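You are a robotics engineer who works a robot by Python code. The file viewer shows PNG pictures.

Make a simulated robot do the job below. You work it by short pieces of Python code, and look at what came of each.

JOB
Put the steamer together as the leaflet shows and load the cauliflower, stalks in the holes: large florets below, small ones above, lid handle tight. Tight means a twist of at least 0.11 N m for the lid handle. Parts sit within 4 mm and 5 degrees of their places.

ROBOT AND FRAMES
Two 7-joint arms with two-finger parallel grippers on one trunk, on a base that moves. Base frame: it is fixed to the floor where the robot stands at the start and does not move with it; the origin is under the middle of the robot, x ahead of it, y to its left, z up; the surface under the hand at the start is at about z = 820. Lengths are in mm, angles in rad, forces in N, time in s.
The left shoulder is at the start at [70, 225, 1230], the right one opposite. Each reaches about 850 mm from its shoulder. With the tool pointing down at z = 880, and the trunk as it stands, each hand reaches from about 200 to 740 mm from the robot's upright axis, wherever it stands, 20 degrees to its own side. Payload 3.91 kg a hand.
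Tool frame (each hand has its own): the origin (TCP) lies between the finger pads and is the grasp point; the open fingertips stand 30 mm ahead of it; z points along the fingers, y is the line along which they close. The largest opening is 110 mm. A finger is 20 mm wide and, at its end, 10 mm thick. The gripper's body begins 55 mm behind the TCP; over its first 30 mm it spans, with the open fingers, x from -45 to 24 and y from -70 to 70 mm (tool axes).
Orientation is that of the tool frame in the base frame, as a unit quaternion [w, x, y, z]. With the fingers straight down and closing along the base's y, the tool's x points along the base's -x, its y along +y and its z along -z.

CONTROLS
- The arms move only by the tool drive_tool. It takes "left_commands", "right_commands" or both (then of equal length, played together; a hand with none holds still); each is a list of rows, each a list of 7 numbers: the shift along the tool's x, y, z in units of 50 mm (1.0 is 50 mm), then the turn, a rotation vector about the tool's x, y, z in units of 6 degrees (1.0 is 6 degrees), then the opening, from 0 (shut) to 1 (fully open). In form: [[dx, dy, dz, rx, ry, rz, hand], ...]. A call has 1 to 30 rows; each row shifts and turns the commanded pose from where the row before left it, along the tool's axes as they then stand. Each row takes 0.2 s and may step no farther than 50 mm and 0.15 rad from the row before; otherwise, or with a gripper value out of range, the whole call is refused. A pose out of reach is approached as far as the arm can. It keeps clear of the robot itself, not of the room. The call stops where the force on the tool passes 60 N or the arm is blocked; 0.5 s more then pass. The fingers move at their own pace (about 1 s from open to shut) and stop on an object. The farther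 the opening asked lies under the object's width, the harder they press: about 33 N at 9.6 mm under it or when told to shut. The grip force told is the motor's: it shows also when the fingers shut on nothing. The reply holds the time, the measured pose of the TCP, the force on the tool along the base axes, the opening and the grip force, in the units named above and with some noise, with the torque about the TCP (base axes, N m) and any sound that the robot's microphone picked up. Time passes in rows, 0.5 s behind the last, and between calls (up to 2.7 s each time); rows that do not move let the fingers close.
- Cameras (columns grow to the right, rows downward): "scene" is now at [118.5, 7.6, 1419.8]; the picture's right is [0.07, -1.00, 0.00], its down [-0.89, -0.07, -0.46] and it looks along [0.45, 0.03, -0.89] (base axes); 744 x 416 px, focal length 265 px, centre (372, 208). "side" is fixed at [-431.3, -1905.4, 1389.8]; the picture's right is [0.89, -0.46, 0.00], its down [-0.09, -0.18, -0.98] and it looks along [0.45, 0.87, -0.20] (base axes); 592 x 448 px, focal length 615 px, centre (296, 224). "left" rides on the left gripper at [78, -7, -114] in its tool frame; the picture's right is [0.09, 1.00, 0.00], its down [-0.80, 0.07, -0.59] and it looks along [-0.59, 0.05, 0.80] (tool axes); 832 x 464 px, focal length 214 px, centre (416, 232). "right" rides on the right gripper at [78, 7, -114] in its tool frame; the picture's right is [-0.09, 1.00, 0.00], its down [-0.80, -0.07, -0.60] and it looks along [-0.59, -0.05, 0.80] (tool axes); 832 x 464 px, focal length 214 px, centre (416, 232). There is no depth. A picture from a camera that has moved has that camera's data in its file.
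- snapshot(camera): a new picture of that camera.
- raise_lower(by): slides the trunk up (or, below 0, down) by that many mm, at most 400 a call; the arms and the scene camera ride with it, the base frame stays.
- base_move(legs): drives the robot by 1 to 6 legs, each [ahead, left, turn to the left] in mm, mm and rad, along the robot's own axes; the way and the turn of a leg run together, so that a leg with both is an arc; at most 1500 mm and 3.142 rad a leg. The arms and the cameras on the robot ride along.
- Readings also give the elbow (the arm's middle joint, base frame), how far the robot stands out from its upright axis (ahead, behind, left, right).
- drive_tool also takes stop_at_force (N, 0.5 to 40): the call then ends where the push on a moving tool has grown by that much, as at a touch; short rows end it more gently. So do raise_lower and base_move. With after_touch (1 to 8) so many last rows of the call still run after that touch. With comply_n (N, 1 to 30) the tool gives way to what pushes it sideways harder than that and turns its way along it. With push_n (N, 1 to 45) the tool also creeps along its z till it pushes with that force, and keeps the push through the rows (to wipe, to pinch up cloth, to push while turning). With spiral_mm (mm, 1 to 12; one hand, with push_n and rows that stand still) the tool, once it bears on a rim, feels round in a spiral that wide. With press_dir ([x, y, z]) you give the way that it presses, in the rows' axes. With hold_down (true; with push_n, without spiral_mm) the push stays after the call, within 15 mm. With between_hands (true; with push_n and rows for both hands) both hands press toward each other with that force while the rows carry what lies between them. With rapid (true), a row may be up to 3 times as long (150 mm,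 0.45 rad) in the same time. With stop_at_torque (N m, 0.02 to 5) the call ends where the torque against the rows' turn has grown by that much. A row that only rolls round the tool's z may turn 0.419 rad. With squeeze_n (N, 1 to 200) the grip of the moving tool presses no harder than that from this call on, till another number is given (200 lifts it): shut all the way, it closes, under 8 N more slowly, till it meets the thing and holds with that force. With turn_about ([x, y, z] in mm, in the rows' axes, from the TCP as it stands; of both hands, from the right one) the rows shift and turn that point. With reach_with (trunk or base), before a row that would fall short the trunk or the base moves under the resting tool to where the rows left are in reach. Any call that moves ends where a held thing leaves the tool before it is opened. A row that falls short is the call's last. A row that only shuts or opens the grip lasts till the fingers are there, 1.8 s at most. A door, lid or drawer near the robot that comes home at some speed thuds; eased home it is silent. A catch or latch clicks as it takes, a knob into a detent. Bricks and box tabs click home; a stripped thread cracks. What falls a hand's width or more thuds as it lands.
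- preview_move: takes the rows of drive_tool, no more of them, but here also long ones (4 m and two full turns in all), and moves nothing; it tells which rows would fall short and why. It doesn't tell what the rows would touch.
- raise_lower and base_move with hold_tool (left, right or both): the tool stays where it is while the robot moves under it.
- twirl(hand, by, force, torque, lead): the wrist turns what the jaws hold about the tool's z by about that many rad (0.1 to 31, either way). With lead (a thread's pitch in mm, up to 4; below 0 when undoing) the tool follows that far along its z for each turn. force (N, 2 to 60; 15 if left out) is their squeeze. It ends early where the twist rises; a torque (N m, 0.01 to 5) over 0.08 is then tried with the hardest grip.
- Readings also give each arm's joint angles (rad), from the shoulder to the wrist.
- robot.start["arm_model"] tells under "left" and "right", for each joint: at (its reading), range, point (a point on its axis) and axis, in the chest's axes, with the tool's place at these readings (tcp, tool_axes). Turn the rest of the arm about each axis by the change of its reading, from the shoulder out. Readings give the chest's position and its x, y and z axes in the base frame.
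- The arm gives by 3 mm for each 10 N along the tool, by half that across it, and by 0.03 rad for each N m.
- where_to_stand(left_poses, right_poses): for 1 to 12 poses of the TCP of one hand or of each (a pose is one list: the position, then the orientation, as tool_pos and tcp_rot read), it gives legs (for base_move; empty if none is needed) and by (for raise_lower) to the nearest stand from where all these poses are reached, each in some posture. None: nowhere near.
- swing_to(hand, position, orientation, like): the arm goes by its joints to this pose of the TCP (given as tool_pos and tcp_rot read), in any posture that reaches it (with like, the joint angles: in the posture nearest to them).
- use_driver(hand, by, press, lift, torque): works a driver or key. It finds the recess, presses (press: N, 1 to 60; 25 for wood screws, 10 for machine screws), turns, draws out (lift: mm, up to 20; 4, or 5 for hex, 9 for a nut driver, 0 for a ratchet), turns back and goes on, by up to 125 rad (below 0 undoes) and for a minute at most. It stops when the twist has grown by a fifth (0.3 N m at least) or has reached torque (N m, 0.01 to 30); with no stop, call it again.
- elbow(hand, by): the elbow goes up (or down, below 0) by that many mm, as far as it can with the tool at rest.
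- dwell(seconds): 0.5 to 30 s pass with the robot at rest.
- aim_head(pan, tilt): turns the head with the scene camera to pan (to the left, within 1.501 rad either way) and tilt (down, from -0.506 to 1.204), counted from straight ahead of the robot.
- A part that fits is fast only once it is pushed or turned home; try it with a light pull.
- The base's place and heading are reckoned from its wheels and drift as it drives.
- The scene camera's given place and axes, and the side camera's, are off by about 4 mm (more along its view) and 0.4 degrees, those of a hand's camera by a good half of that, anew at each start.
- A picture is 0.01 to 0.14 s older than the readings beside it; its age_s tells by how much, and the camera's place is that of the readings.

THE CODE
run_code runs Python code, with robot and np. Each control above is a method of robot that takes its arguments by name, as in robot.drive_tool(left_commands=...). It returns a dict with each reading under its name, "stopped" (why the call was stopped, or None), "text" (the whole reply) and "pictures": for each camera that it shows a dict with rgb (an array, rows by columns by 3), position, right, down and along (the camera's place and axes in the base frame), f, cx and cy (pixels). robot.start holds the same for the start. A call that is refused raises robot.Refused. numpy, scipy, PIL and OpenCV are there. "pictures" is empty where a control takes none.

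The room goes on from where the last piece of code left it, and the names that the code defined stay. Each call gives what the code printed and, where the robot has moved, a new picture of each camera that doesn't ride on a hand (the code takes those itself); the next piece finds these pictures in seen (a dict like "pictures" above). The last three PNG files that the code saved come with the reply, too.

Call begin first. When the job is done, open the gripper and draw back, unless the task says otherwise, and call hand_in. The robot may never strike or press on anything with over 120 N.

Request:
begin()

```text
The code runs in /workdir/runs/start0.
clock: 0.0
left_tool_pos: [361.4, 461.3, 1149.6]
left_tcp_rot: [-0.001, 0.0, 1.0, -0.001]
left_wrist_force: [-0.5, 0.2, 0.1]
left_torque: [0.0, -0.02, -0.03]
left_finger_gap: 110.4
left_grasp_force: 0.0
left_joint angles: [0.136, 2.379, -0.157, 1.922, -1.264, 0.749, 1.918]
left_elbow: [59.4, 435.6, 1445.5]
right_tool_pos: [441.9, 46.3, 1097.3]
right_tcp_rot: [-0.001, 0.0, 1.0, -0.002]
right_wrist_force: [0.2, 0.2, -0.5]
right_torque: [0.02, -0.04, -0.02]
right_finger_gap: 110.1
right_grasp_force: 0.1
right_joint angles: [2.429, -0.012, -2.143, 1.669, -0.897, 0.799, -3.005]
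right_elbow: [274.4, -206.9, 1450.2]
trunk travel left (down, up): [-725.0, 215.0]
robot x, y, heading: [1.2, 3.0, -0.006]
stands out: [487.0, 265.0, 531.0, 287.0]
chest position: [4.3, 2.5, 1229.3]
chest axes: [[1.0, 0.0, -0.0032], [0.0, 1.0, -0.0021], [0.0032, 0.0021, 1.0]]
head pan, tilt: [0.072, 1.094]
at 0 s; pictures: scene, side
```

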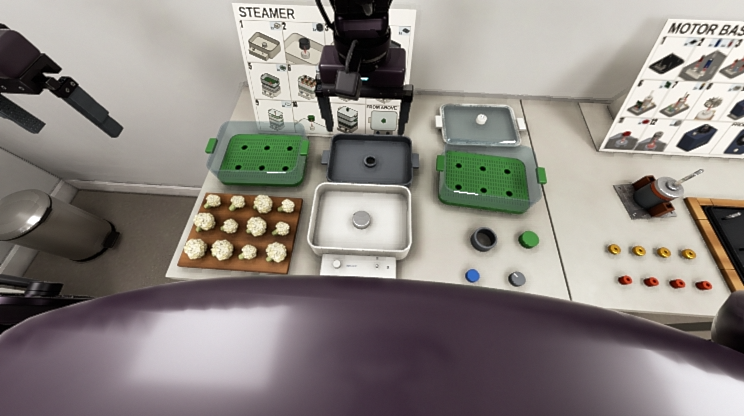

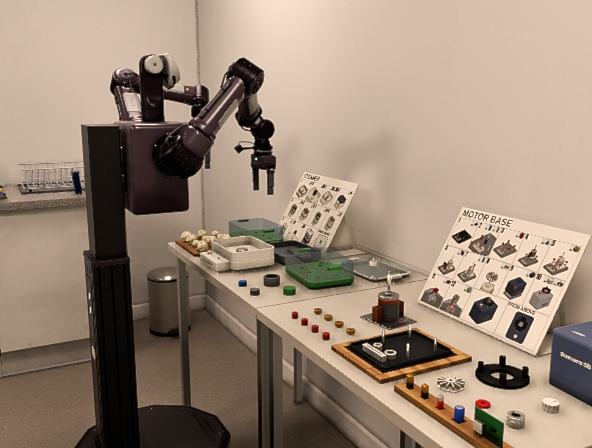

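```python
from PIL import Image
import json
print(robot.start.keys())
print(robot.start['text'][:3000])
print(robot.start['arm_model'])
for c in ['left','right']:
    r=robot.snapshot(camera=c)
    p=r['pictures'][c]
    print({k:v for k,v in p.items() if k!='rgb'})
    Image.fromarray(p['rgb']).resize((1664,928),Image.LANCZOS).save(c+'.png')
p=robot.start['pictures']['scene']
Image.fromarray(p['rgb'][0:300,150:570]).resize((1680,1200),Image.LANCZOS).save('sc.png')
```

```text
dict_keys(['stopped', 'text', 'clock', 'left_tool_pos', 'left_tcp_rot', 'left_wrist_force', 'left_torque', 'left_finger_gap', 'left_grasp_force', 'left_joint angles', 'left_elbow', 'right_tool_pos', 'right_tcp_rot', 'right_wrist_force', 'right_torque', 'right_finger_gap', 'right_grasp_force', 'right_joint angles', 'right_elbow', 'trunk travel left (down, up)', 'robot x, y, heading', 'stands out', 'chest position', 'chest axes', 'head pan, tilt', 'pictures', 'arm_model'])
clock: 0.0
left_tool_pos: [361.4, 461.3, 1149.6]
left_tcp_rot: [-0.001, 0.0, 1.0, -0.001]
left_wrist_force: [-0.5, 0.2, 0.1]
left_torque: [0.0, -0.02, -0.03]
left_finger_gap: 110.4
left_grasp_force: 0.0
left_joint angles: [0.136, 2.379, -0.157, 1.922, -1.264, 0.749, 1.918]
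left_elbow: [59.4, 435.6, 1445.5]
right_tool_pos: [441.9, 46.3, 1097.3]
right_tcp_rot: [-0.001, 0.0, 1.0, -0.002]
right_wrist_force: [0.2, 0.2, -0.5]
right_torque: [0.02, -0.04, -0.02]
right_finger_gap: 110.1
right_grasp_force: 0.1
right_joint angles: [2.429, -0.012, -2.143, 1.669, -0.897, 0.799, -3.005]
right_elbow: [274.4, -206.9, 1450.2]
trunk travel left (down, up): [-725.0, 215.0]
robot x, y, heading: [1.2, 3.0, -0.006]
stands out: [487.0, 265.0, 531.0, 287.0]
chest position: [4.3, 2.5, 1229.3]
chest axes: [[1.0, 0.0, -0.0032], [0.0, 1.0, -0.0021], [0.0032, 0.0021, 1.0]]
head pan, tilt: [0.072, 1.094]
{'left': {'at': [0.13631, 2.37819, -0.15691, 1.92213, -1.26362, 0.7484, 1.91881], 'range': [[-1.15192, 2.96706], [-0.40143, 2.56563], [-2.56563, 2.56563], [0.03491, 2.51327], [-1.46608, 1.46608], [-2.00713, 2.00713], [-3.00197, 3.00197]], 'point': [[66.1, 152.5, 0.7], [66.1, 222.5, 0.9], [57.0, 284.6, 65.4], [55.8, 431.7, 216.6], [336.3, 407.9, 168.1], [354.0, 456.1, 113.4], [354.2, 456.3, 58.4]], 'axis': [[0.0, -1.0, -0.0021], [0.9903, -0.0003, 0.139], [0.1005, -0.6899, -0.7169], [-0.0598, 0.7151, -0.6965], [-0.2475, -0.6866, -0.6837], [-0.9399, 0.3415, -0.0027], [-0.004, -0.0031, 1.0]], 'slides': [False, False, False, False, False, False, False], 'tcp': [354.8, 456.7, -76.6], 'tool_axes': [[-1.0, 0.0004, -0.004], [0.0004, 1.0, 0.0031], [0.004, 0.0031, -1.0]]}, 'right': {'at': [2.43002, -0.01204, -2.14257, 1.66906, -0.89675, 0.79884, -3.00476], 'range': [[-1.15192, 2.96706], [-0.40143, 2.56563], [-2.56563, 2.56563], [0.03491, 2.51327], [-1.46608, 1.46608], [-2.00713, 2.00713], [-3.00197, 3.00197]], 'point': [[66.1, -157.5, 0.1], [66.1, -227.5, -0.1], [124.6, -226.6, 68.3], [269.3, -207.5, 220.6], [379.6, 32.7, 112.2], [433.1, 40.2, 60.2], [433.4, 40.4, 5.2]], 'axis':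 [[0.0, -1.0, -0.0021], [0.7595, 0.0013, -0.6505], [0.6505, 0.0105, 0.7594], [-0.6429, 0.54, 0.5432], [0.687, 0.0931, 0.7206], [-0.1367, 0.9906, 0.0024], [0.0055, 0.0032, -1.0]], 'slides': [False, False, False, False, False, False, False], 'tcp': [434.1, 40.8, -129.8], 'tool_axes': [[-1.0, -0.0002, -0.0055], [-0.0002, 1.0, 0.0032], [0.0055, 0.0032, -1.0]]}}
{'position': array([ 286.5,  455.4, 1262.4]), 'right': array([-8.670e-02,  9.963e-01, -4.000e-04]), 'down': array([0.8028, 0.0702, 0.592 ]), 'along': array([ 0.5899,  0.051 , -0.8059]), 'f': 213.5, 'cx': 416.0, 'cy': 232.0, 'age_s': 0.038}
{'position': array([ 364.3,   51.9, 1210.6]), 'right': array([ 8.89e-02,  9.96e-01, -7.00e-04]), 'down': array([ 0.8018, -0.0711,  0.5933]), 'along': array([ 0.5909, -0.0534, -0.805 ]), 'f': 213.5, 'cx': 416.0, 'cy': 232.0, 'age_s': 0.047}
at 0 s; pictures: left.png, right.png, sc.png
```

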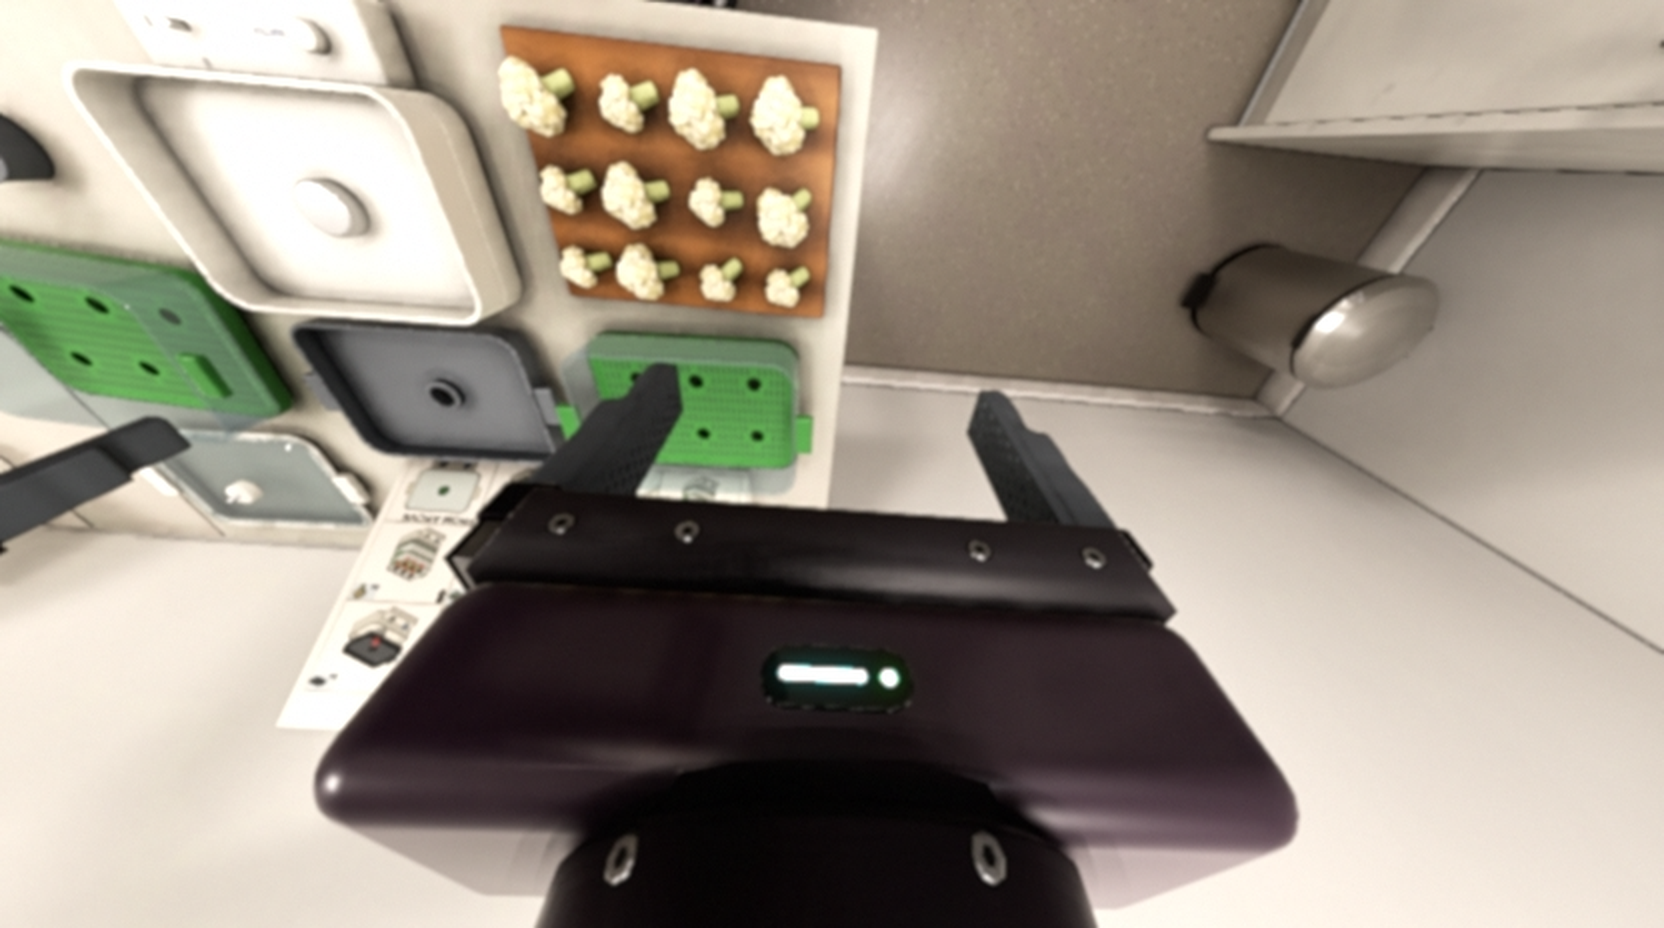

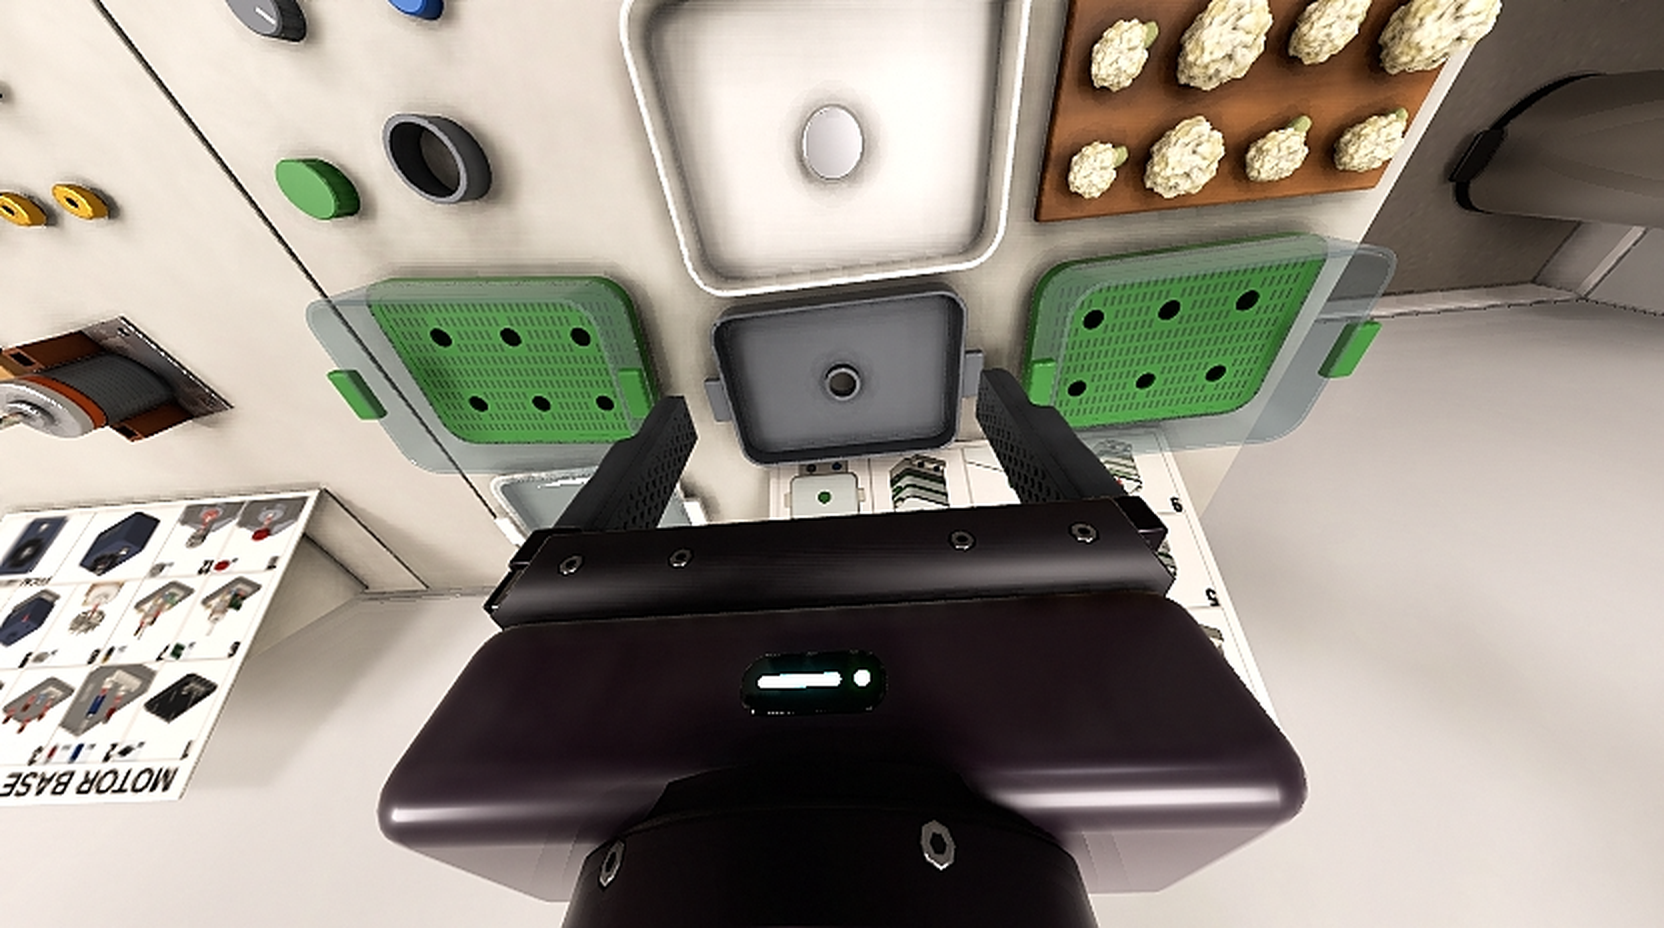

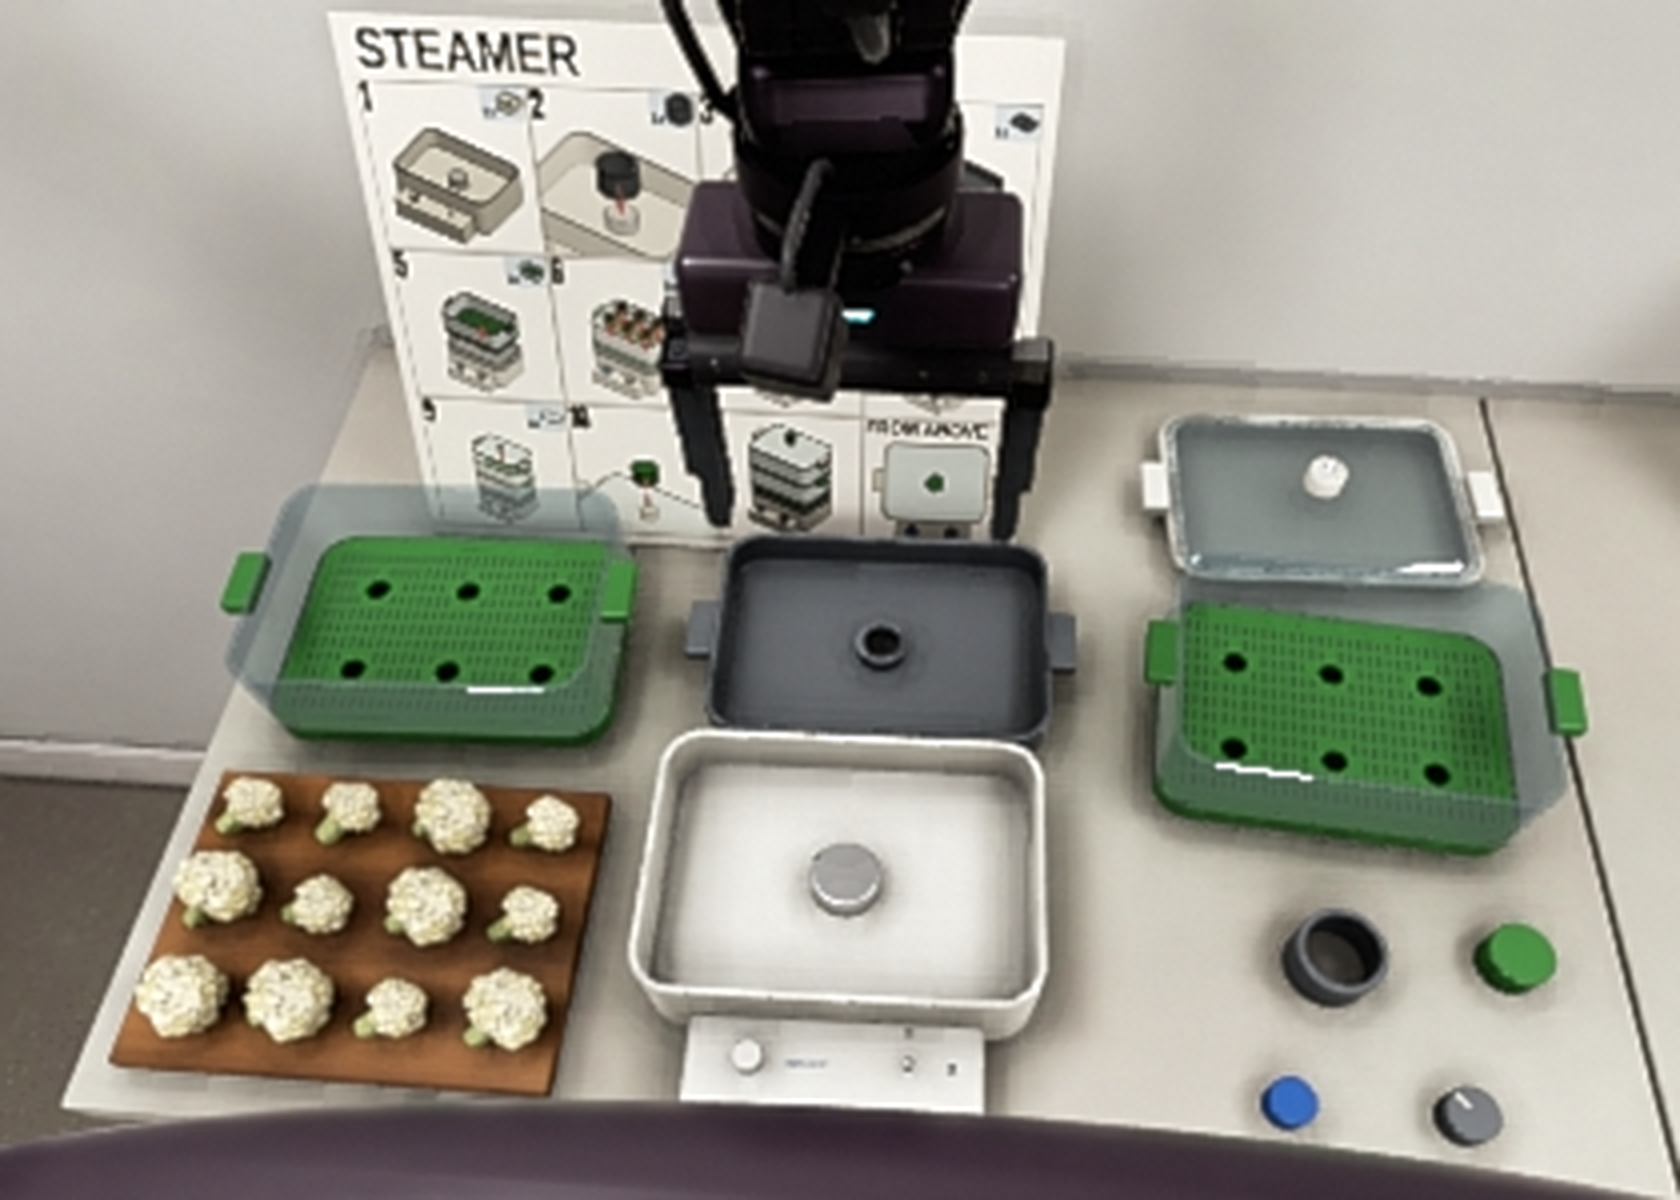

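```python
from scipy.spatial.transform import Rotation as Rot
import cv2, time
from PIL import ImageDraw
np.set_printoptions(precision=3,suppress=True,linewidth=150)
S={'r':robot.start}
GR={'left':1.0,'right':1.0}
def q2R(q): return Rot.from_quat([q[1],q[2],q[3],q[0]]).as_matrix()
def R2q(R):
    q=Rot.from_matrix(R).as_quat(); return [float(q[3]),float(q[0]),float(q[1]),float(q[2])]
def upd(r):
    if 'left_tool_pos' in r: S['r']=r
    return r
def pose(h):
    r=S['r']; return np.array(r[h+'_tool_pos'],float), q2R(r[h+'_tcp_rot'])
def Rz(d): return Rot.from_euler('z',d,degrees=True).as_matrix()
def Ry(d): return Rot.from_euler('y',d,degrees=True).as_matrix()
def Rx(d): return Rot.from_euler('x',d,degrees=True).as_matrix()
RD=np.diag([-1.,1,-1])
def mkrows(p0,R0,p1,R1,g,step=40,rstep=0.13,n=None):
    p1=np.array(p1,float)
    rv=Rot.from_matrix(R0.T@R1).as_rotvec()
    if n is None: n=max(1,int(np.ceil(np.linalg.norm(p1-p0)/step)),int(np.ceil(np.linalg.norm(rv)/rstep)))
    rows=[];R=R0.copy()
    for i in range(n):
        d=R.T@((p1-p0)/n)/50
        rows.append([float(x) for x in d]+[float(x) for x in rv/n/np.radians(6)]+[float(g)])
        R=R@Rot.from_rotvec(rv/n).as_matrix()
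    return rows
def rep(h,r=None):
    r=r or S['r']
    p,R=np.array(r[h+'_tool_pos']),q2R(r[h+'_tcp_rot'])
    print(h,'t',r['clock'],'p',p,'zax',R[:,2],'yax',R[:,1],'F',r[h+'_wrist_force'],'T',r[h+'_torque'],'gap',r[h+'_finger_gap'],'gf',r[h+'_grasp_force'],'stop:',r['stopped'])
    extra=[l for l in r['text'].split('\n') if not any(l.startswith(k) for k in ['clock','left_','right_','trunk travel','robot x','stands out','chest','head pan'])]
    if extra: print('   ',' | '.join(extra))
def ray(p,u,v):
    d=np.array(p['along'])+np.array(p['right'])*(u-p['cx'])/p['f']+np.array(p['down'])*(v-p['cy'])/p['f']
    return np.array(p['position'],float),d/np.linalg.norm(d)
def onz(p,u,v,z):
    o,d=ray(p,u,v); return o+d*(z-o[2])/d[2]
def proj(p,X):
    d=np.array(X,float)-np.array(p['position']); z=d@np.array(p['along'])
    return np.stack([p['cx']+p['f']*(d@np.array(p['right']))/z,p['cy']+p['f']*(d@np.array(p['down']))/z],-1)
def tri(obs):
    A=np.zeros((3,3));b=np.zeros(3)
    for p,u,v in obs:
        o,d=ray(p,u,v);M=np.eye(3)-np.outer(d,d);A+=M;b+=M@o
    X=np.linalg.solve(A,b)
    return X,[np.round(proj(p,X)-[u,v],1) for p,u,v in obs]
PICS={}
def snap(c,name=None,scale=2,save=True):
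    r=robot.snapshot(camera=c); upd(r); p=r['pictures'][c]
    if name:
        PICS[name]=p
        if save: Image.fromarray(p['rgb']).resize((int(p['rgb'].shape[1]*scale),int(p['rgb'].shape[0]*scale)),Image.LANCZOS).save(name+'.png')
    return p
def crop(p,u0,v0,u1,v1,s,name):
    Image.fromarray(p['rgb'][v0:v1,u0:u1]).resize((int((u1-u0)*s),int((v1-v0)*s)),Image.BICUBIC).save(name+'.png')
sc=robot.start['pictures']['scene']
for n,(u,v,z) in dict(leafBL=(258,134,820),leafBR=(408,137,820),heater=(361,219,850),tray=(370,161,840),ring=(483,238,850),green=(529,239,840),blue=(472,275,835),knob=(517,278,835),lid=(481,119,850),bL=(262,157,835),bR=(483,179,835),brdNL=(178,265,830),brdFR=(303,198,830),wall=(470,94,820),tedge=(166,276,820)).items():
    print(n,onz(sc,u,v,z))
sd=robot.start['pictures']['side']
print(tri([(sc,416,9),(sd,359,183)]),tri([(sc,232,3),(sd,304,172)]))
```

```text
leafBL [646.293 383.96  820.   ]
leafBR [667.469 -60.421 820.   ]
heater [378.388  51.445 850.   ]
tray [556.79   43.626 840.   ]
ring [ 351.083 -231.3    850.   ]
green [ 360.447 -341.946  840.   ]
blue [ 268.065 -203.183  835.   ]
knob [ 268.607 -300.833  835.   ]
lid [ 724.443 -269.342  850.   ]
bL [552.33  341.368 835.   ]
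bR [ 523.998 -257.17   835.   ]
brdNL [243.983 453.65  830.   ]
brdFR [435.449 205.956 830.   ]
wall [ 865.884 -260.807  820.   ]
tedge [219.816 477.947 820.   ]
(array([ 786.491,  -42.373, 1091.489]), [array([-0.7,  3. ]), array([ 0.7, -1.4])]) (array([ 785.288,  378.266, 1087.717]), [array([0.3, 3.5]), array([ 0.8, -1.3])])
at 0 s; pictures: none, as the robot has not moved
```

```python
def move(h,p1,R1=None,g=None,step=40,rstep=0.13,n=None,quiet=False,hold=0,**kw):
    p0,R0=pose(h)
    if R1 is None: R1=R0
    if g is None: g=GR[h]
    GR[h]=g
    rows=mkrows(p0,R0,p1,R1,g,step,rstep,n)+[[0,0,0,0,0,0,float(g)]]*hold
    for i in range(0,len(rows),30):
        r=upd(robot.drive_tool(**{h+'_commands':rows[i:i+30]},**kw))
        if r['stopped']: break
    if not quiet: rep(h)
    return r
def prev(h,p1,R1):
    p0,R0=pose(h)
    r=robot.preview_move(**{h+'_commands':mkrows(p0,R0,p1,R1,GR[h],48,0.14)[:30]})
    print(r['text'])
Rl=Ry(-50)@RD
print(Rl)
prev('right',[600,165,1050],Rl)
```

```text
[[-0.643  0.     0.766]
 [ 0.     1.     0.   ]
 [-0.766  0.    -0.643]]
right hand would fall short: row 4, 6, 7 (row 4: the arm would meet the robot's body; short by 18.0 mm and 0.07 rad; another posture of the arm reaches the last pose; with reach_with the robot looks for a place from which the rows are in reach)
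at 0 s; pictures: scene, side
```

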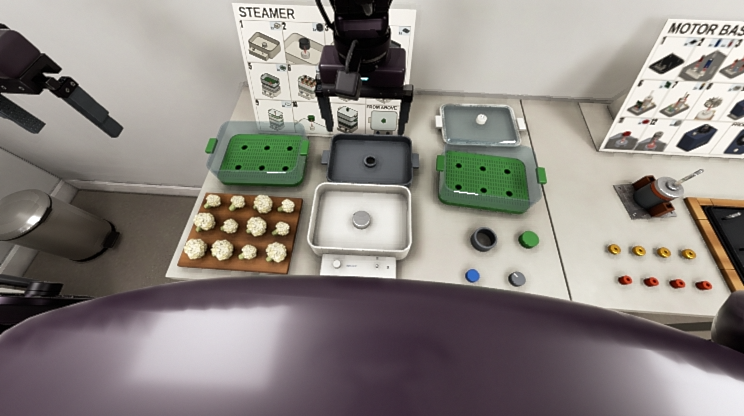

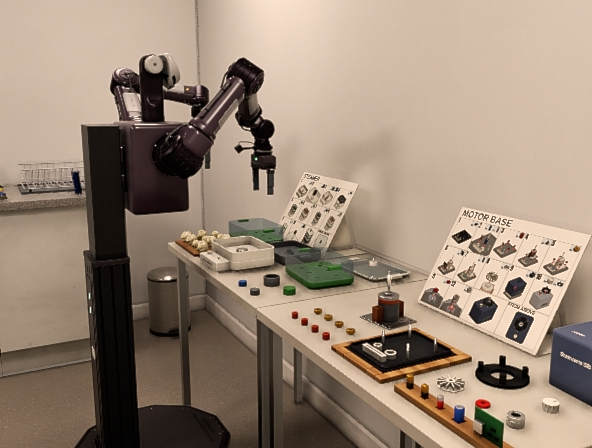

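```python
from scipy.optimize import least_squares
AM=robot.start['arm_model']
def fk(h,q,full=False,chest=None):
    m=AM[h];R=np.eye(3);t=np.zeros(3);pts=[]
    for i in range(7):
        a=np.array(m['axis'][i]);a=a/np.linalg.norm(a);c=np.array(m['point'][i])
        pts.append(R@c+t)
        Ri=Rot.from_rotvec(a*(q[i]-m['at'][i])).as_matrix()
        t=R@(c-Ri@c)+t;R=R@Ri
    C=np.array(S['r']['chest axes']).T;c0=np.array(S['r']['chest position']) if chest is None else np.array(chest)
    p=c0+C@(R@np.array(m['tcp'])+t);Rt=C@R@np.array(m['tool_axes']).T
    if full: return p,Rt,[c0+C@x for x in pts]
    return p,Rt
def ik(h,p,R,q0=None,w=0.02,chest=None):
    rg=np.array(AM[h]['range']); 
    if q0 is None: q0=np.array(S['r'][h+'_joint angles'])
    q0=np.clip(q0,rg[:,0]+1e-3,rg[:,1]-1e-3)
    def f(q):
        pp,RR=fk(h,q,chest=chest); return np.r_[(pp-p)/100,Rot.from_matrix(R.T@RR).as_rotvec(),w*(q-q0)]
    s=least_squares(f,q0,bounds=(rg[:,0],rg[:,1]))
    e=f(s.x); return s.x,np.linalg.norm(e[:3])*100,np.linalg.norm(e[3:6])
print(fk('right',S['r']['right_joint angles']))
rng=np.random.default_rng(0)
for i in range(8):
    rg=np.array(AM['right']['range']);q0=rng.uniform(rg[:,0],rg[:,1])
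    q,e,er=ik('right',np.array([600,165,1050.]),Rl,q0,0.002); print(q,round(e,1),round(er,3),fk('right',q,True)[2][3])
for y,yaw in [(60,0),(100,15),(165,15),(165,30)]:
    print(y,yaw);prev('right',[620,y,1060],Rz(yaw)@Ry(-45)@RD)
```

```text
(array([ 437.942,   42.818, 1097.6  ]), array([[-1.   ,  0.   ,  0.001],
       [ 0.   ,  1.   ,  0.001],
       [-0.001,  0.001, -1.   ]]))
[ 0.882 -0.389 -1.081  1.125  1.074 -1.376  0.047] 0.0 0.0 [ 285.556  -94.8   1064.789]
[ 2.967  2.566  2.531  2.272  0.045 -0.251  0.609] 235.5 0.917 [  41.823 -378.738  972.67 ]
[ 0.876 -0.401 -1.07   1.117  1.099 -1.362  0.014] 0.0 0.0 [ 283.516  -91.62  1064.68 ]
[-1.152  2.566  1.037  1.936 -0.181 -0.252  2.495] 124.9 0.763 [ 313.039 -373.877 1326.406]
[ 2.069 -0.401 -2.179  1.222 -0.98  -0.191 -3.002] 2.7 0.067 [ 312.716  -92.636 1348.438]
[-1.152  2.566  1.101  1.934 -0.315 -0.204 -3.002] 128.3 1.016 [ 312.888 -373.361 1327.57 ]
[ 2.069 -0.401 -2.179  1.222 -0.98  -0.191 -3.002] 2.7 0.067 [ 312.715  -92.636 1348.439]
[ 2.069 -0.401 -2.179  1.222 -0.98  -0.191 -3.002] 2.7 0.067 [ 312.716  -92.636 1348.439]
60 0
every row is in reach
100 15
right hand would fall short: row 5, 6 (row 5: the arm would meet the robot's body; short by 19.0 mm and 0.087 rad; another posture of the arm reaches the last pose; with reach_with the robot looks for a place from which the rows are in reach)
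165 15
right hand would fall short: row 4, 5, 6 (row 4: the arm would meet the robot's body; short by 29.0 mm and 0.105 rad; another posture of the arm reaches the last pose; with reach_with the robot looks for a place from which the rows are in reach)
165 30
right hand would fall short: row 4, 5, 6, 7 (row 4: the arm would meet the robot's body; short by 18.0 mm and 0.07 rad; another posture of the arm reaches the last pose; with reach_with the robot looks for a place from which the rows are in reach)
at 0 s; pictures: scene, side
```

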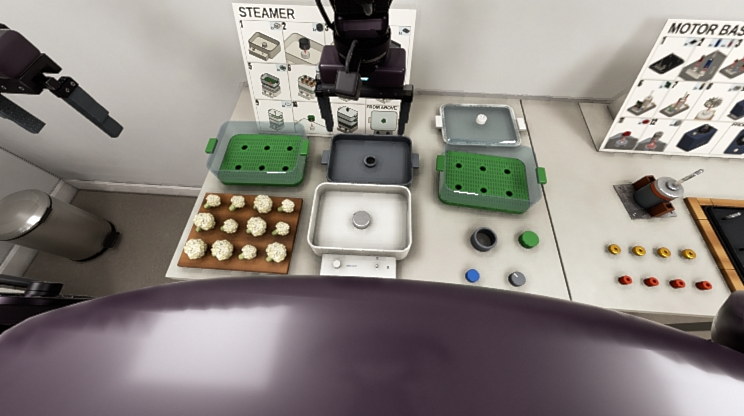

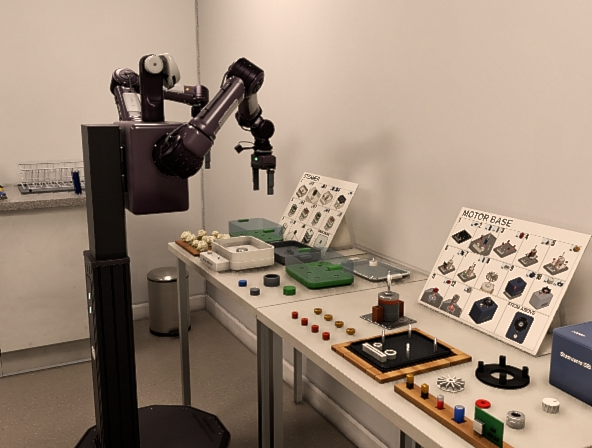

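```python
move('right',[620,60,1060],Ry(-45)@RD)
print(S['r']['right_joint angles'])
p=snap('right','L1')
def rect(p,O,U,V,w,h,s,name=None):
    uu,vv=np.meshgrid(np.arange(int(w*s))/s,np.arange(int(h*s))/s)
    X=np.array(O)+uu[...,None]*np.array(U)+vv[...,None]*np.array(V)
    m=proj(p,X).astype(np.float32)-0.5
    im=cv2.remap(p['rgb'],m[...,0],m[...,1],cv2.INTER_CUBIC)
    if name: Image.fromarray(im).save(name+'.png')
    return im
LV=np.array([-130,0,-270.]);LV/=np.linalg.norm(LV)
rect(p,[790,400,1100],[0,-1,0],LV,470,330,3.5,'leaf1');
```

```text
right t 2.5 p [ 618.2   60.5 1057.8] zax [ 0.705  0.001 -0.709] yax [0.001 1.    0.003] F [0.2, 0.3, 0.2] T [-0.02, 0.02, 0.04] gap 110.1 gf 0.1 stop: None
    right joints allow a turn about the tool's z of: [6.283, 0.0]
[2.276, -0.229, -2.372, 1.494, -0.782, -0.024, -2.962]
at 2 s; pictures: scene, side, L1.png, leaf1.png
```

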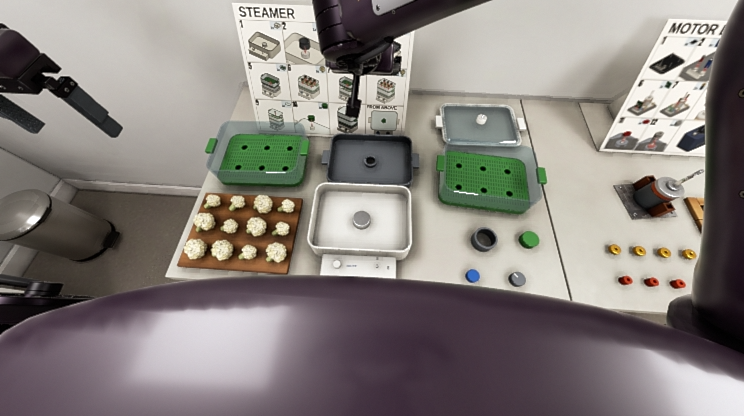

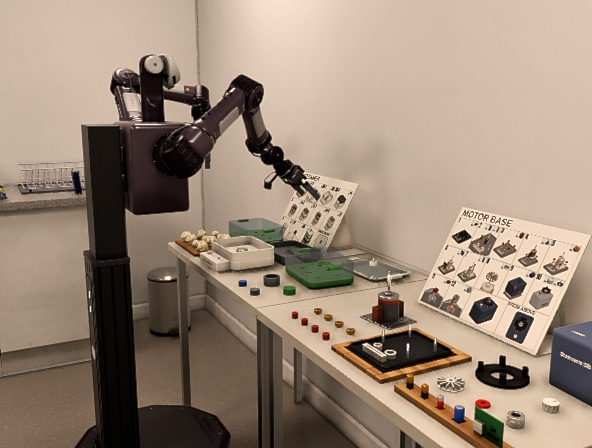

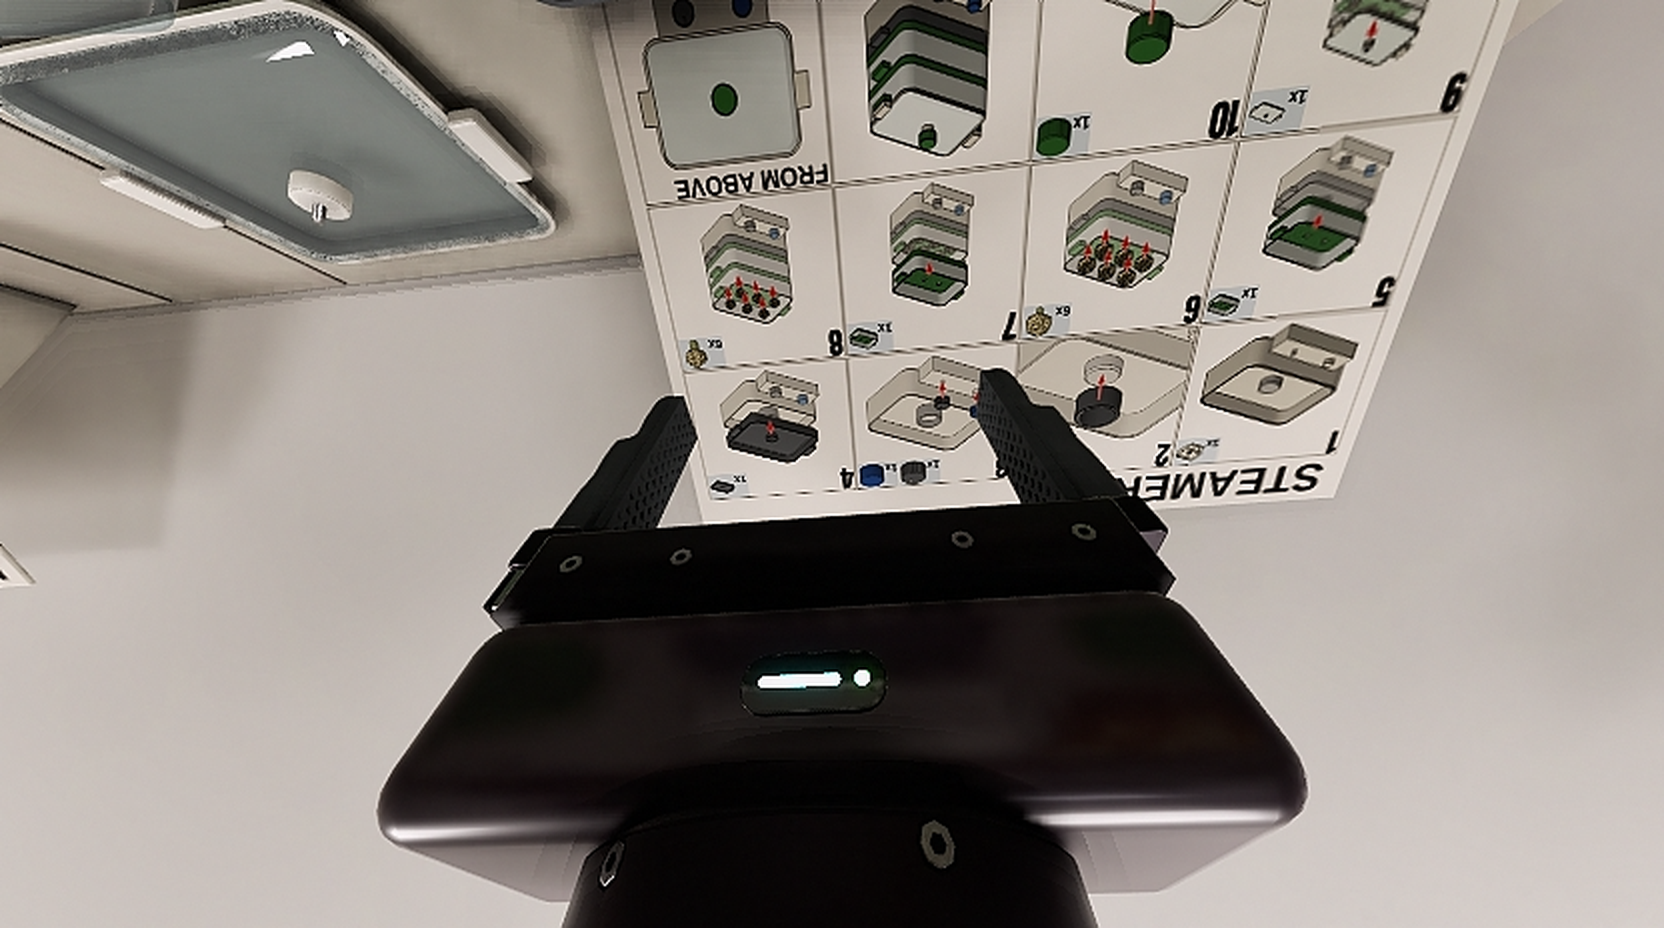

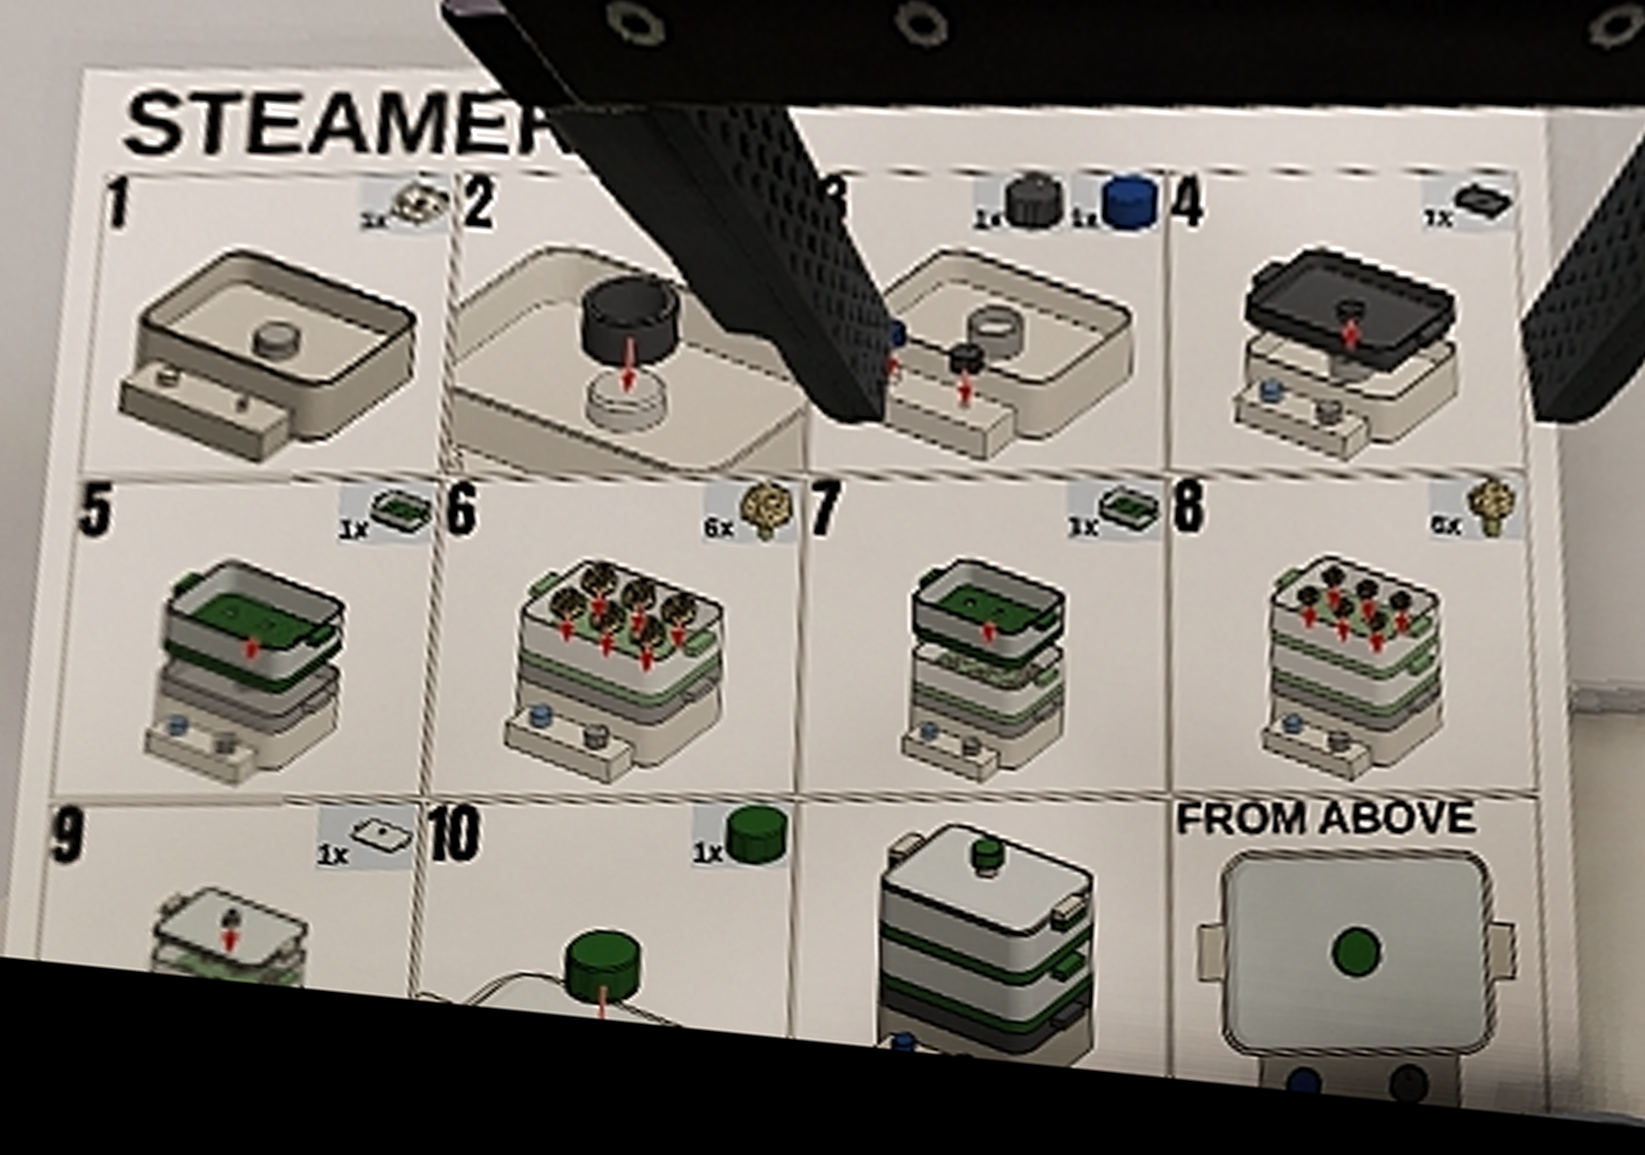

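```python
p=PICS['L1']
print(tri([(sc,232,3),(p,1334/2,497/2)]))
print(tri([(sc,150+935/4,482/4),(p,724/2,99/2)]))
print(tri([(sc,150+645/4,472/4),(p,1149/2,38/2)]))
print(tri([(sc,150+458/4,178/4),(p,1270/2,383/2)]))
move('right',[645,45,1010],Ry(-25)@RD)
p=snap('right','L2')
```

```text
(array([ 797.194,  386.59 , 1084.757]), [array([-1.,  2.]), array([-4.1,  2.4])])
(array([651.147,  16.447, 887.994]), [array([-1.2,  2.1]), array([-1.6,  8. ])])
(array([649.927, 209.545, 884.215]), [array([0.8, 2.1]), array([0.7, 7.8])])
(array([ 759.374,  325.85 , 1012.779]), [array([-1. ,  2.3]), array([-4.5,  4. ])])
right t 3.6 p [ 638.1   47.3 1022.1] zax [ 0.488  0.002 -0.873] yax [0.005 1.    0.005] F [0.5, 0.8, -0.1] T [-0.01, -0.01, 0.01] gap 110.1 gf 0.1 stop: None
    right hand out of reach, approached as far as the arm can: row 3 (row 3: joint 3, 7 at its end (1 is at the shoulder); short by 12.0 mm and 0.07 rad) | right joints allow a turn about the tool's z of: [6.283, 0.0]
at 4 s; pictures: scene, side, L2.png
```

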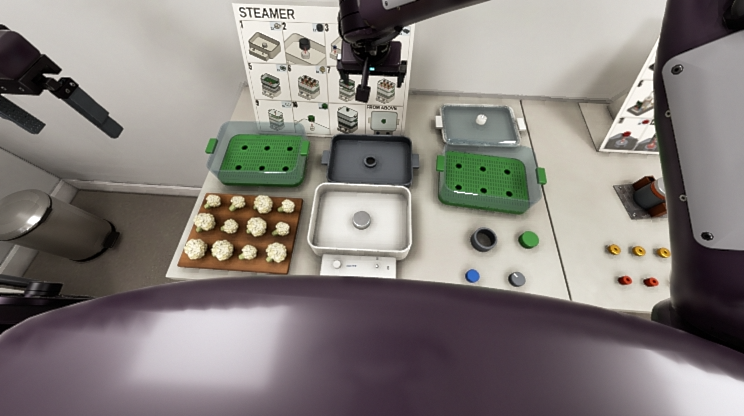

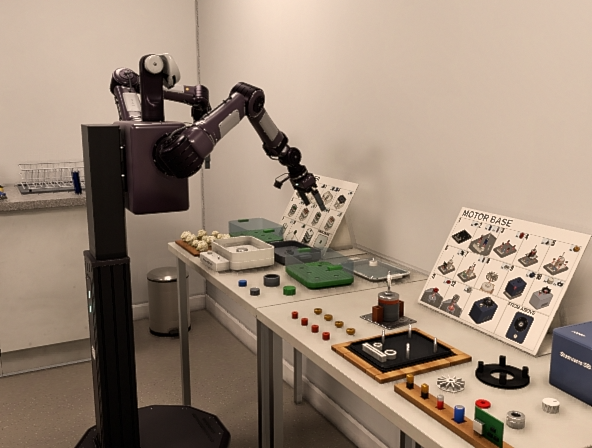

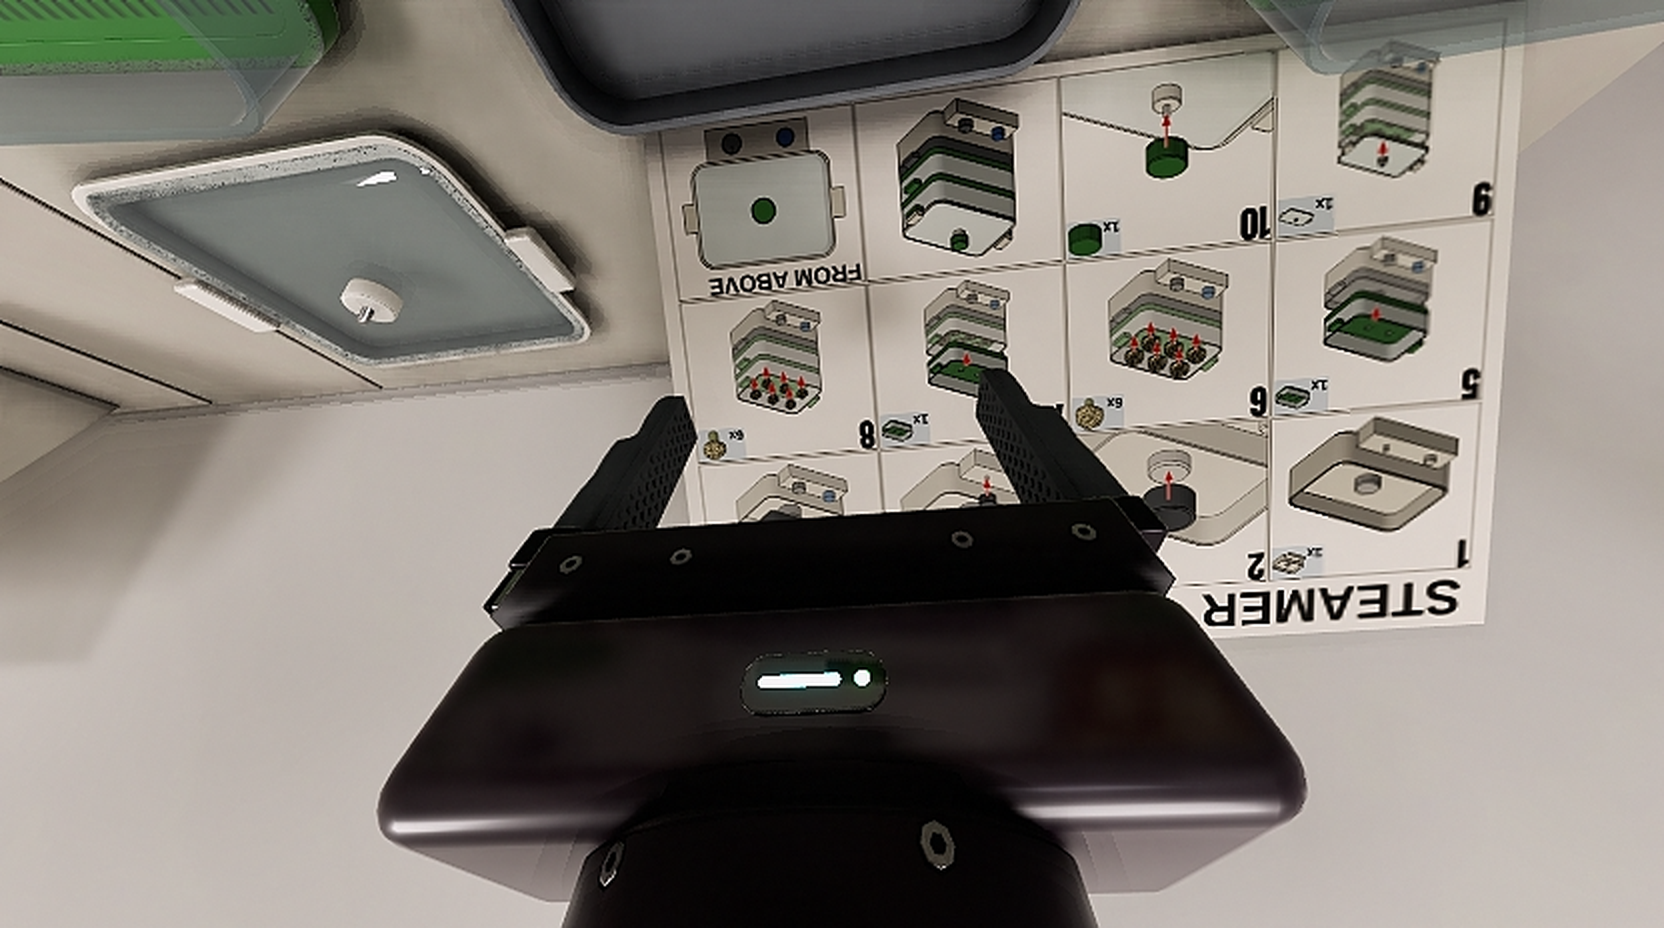

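```python
p=PICS['L2'];p1=PICS['L1']
A=tri([(p,1484/2,623/2),(p1,1334/2,497/2)]);B=tri([(p,763/2,210/2),(p1,724/2,99/2)]);C=tri([(p,1166/2,158/2),(p1,1149/2,38/2)]);print(A,B,C)
im=p['rgb'][30:160,325:530][::-1,::-1]
Image.fromarray(im).resize((205*8,130*8),Image.BICUBIC).save('a.png')
im=p1['rgb'][0:60,310:420][::-1,::-1]
Image.fromarray(im).resize((110*10,60*10),Image.BICUBIC).save('b.png')
im=p1['rgb'][160:255,340:690][::-1,::-1]
Image.fromarray(im).resize((350*5,95*5),Image.BICUBIC).save('c.png')
```

```text
(array([ 783.098,  377.965, 1082.236]), [array([-0.3, -0.4]), array([0.1, 0.3])]) (array([664.662,  14.816, 863.511]), [array([-0.4, -0.1]), array([0.4, 0.1])]) (array([661.278, 220.352, 862.668]), [array([-0.5, -0.3]), array([0.3, 0.4])])
at 4 s; pictures: a.png, b.png, c.png
```

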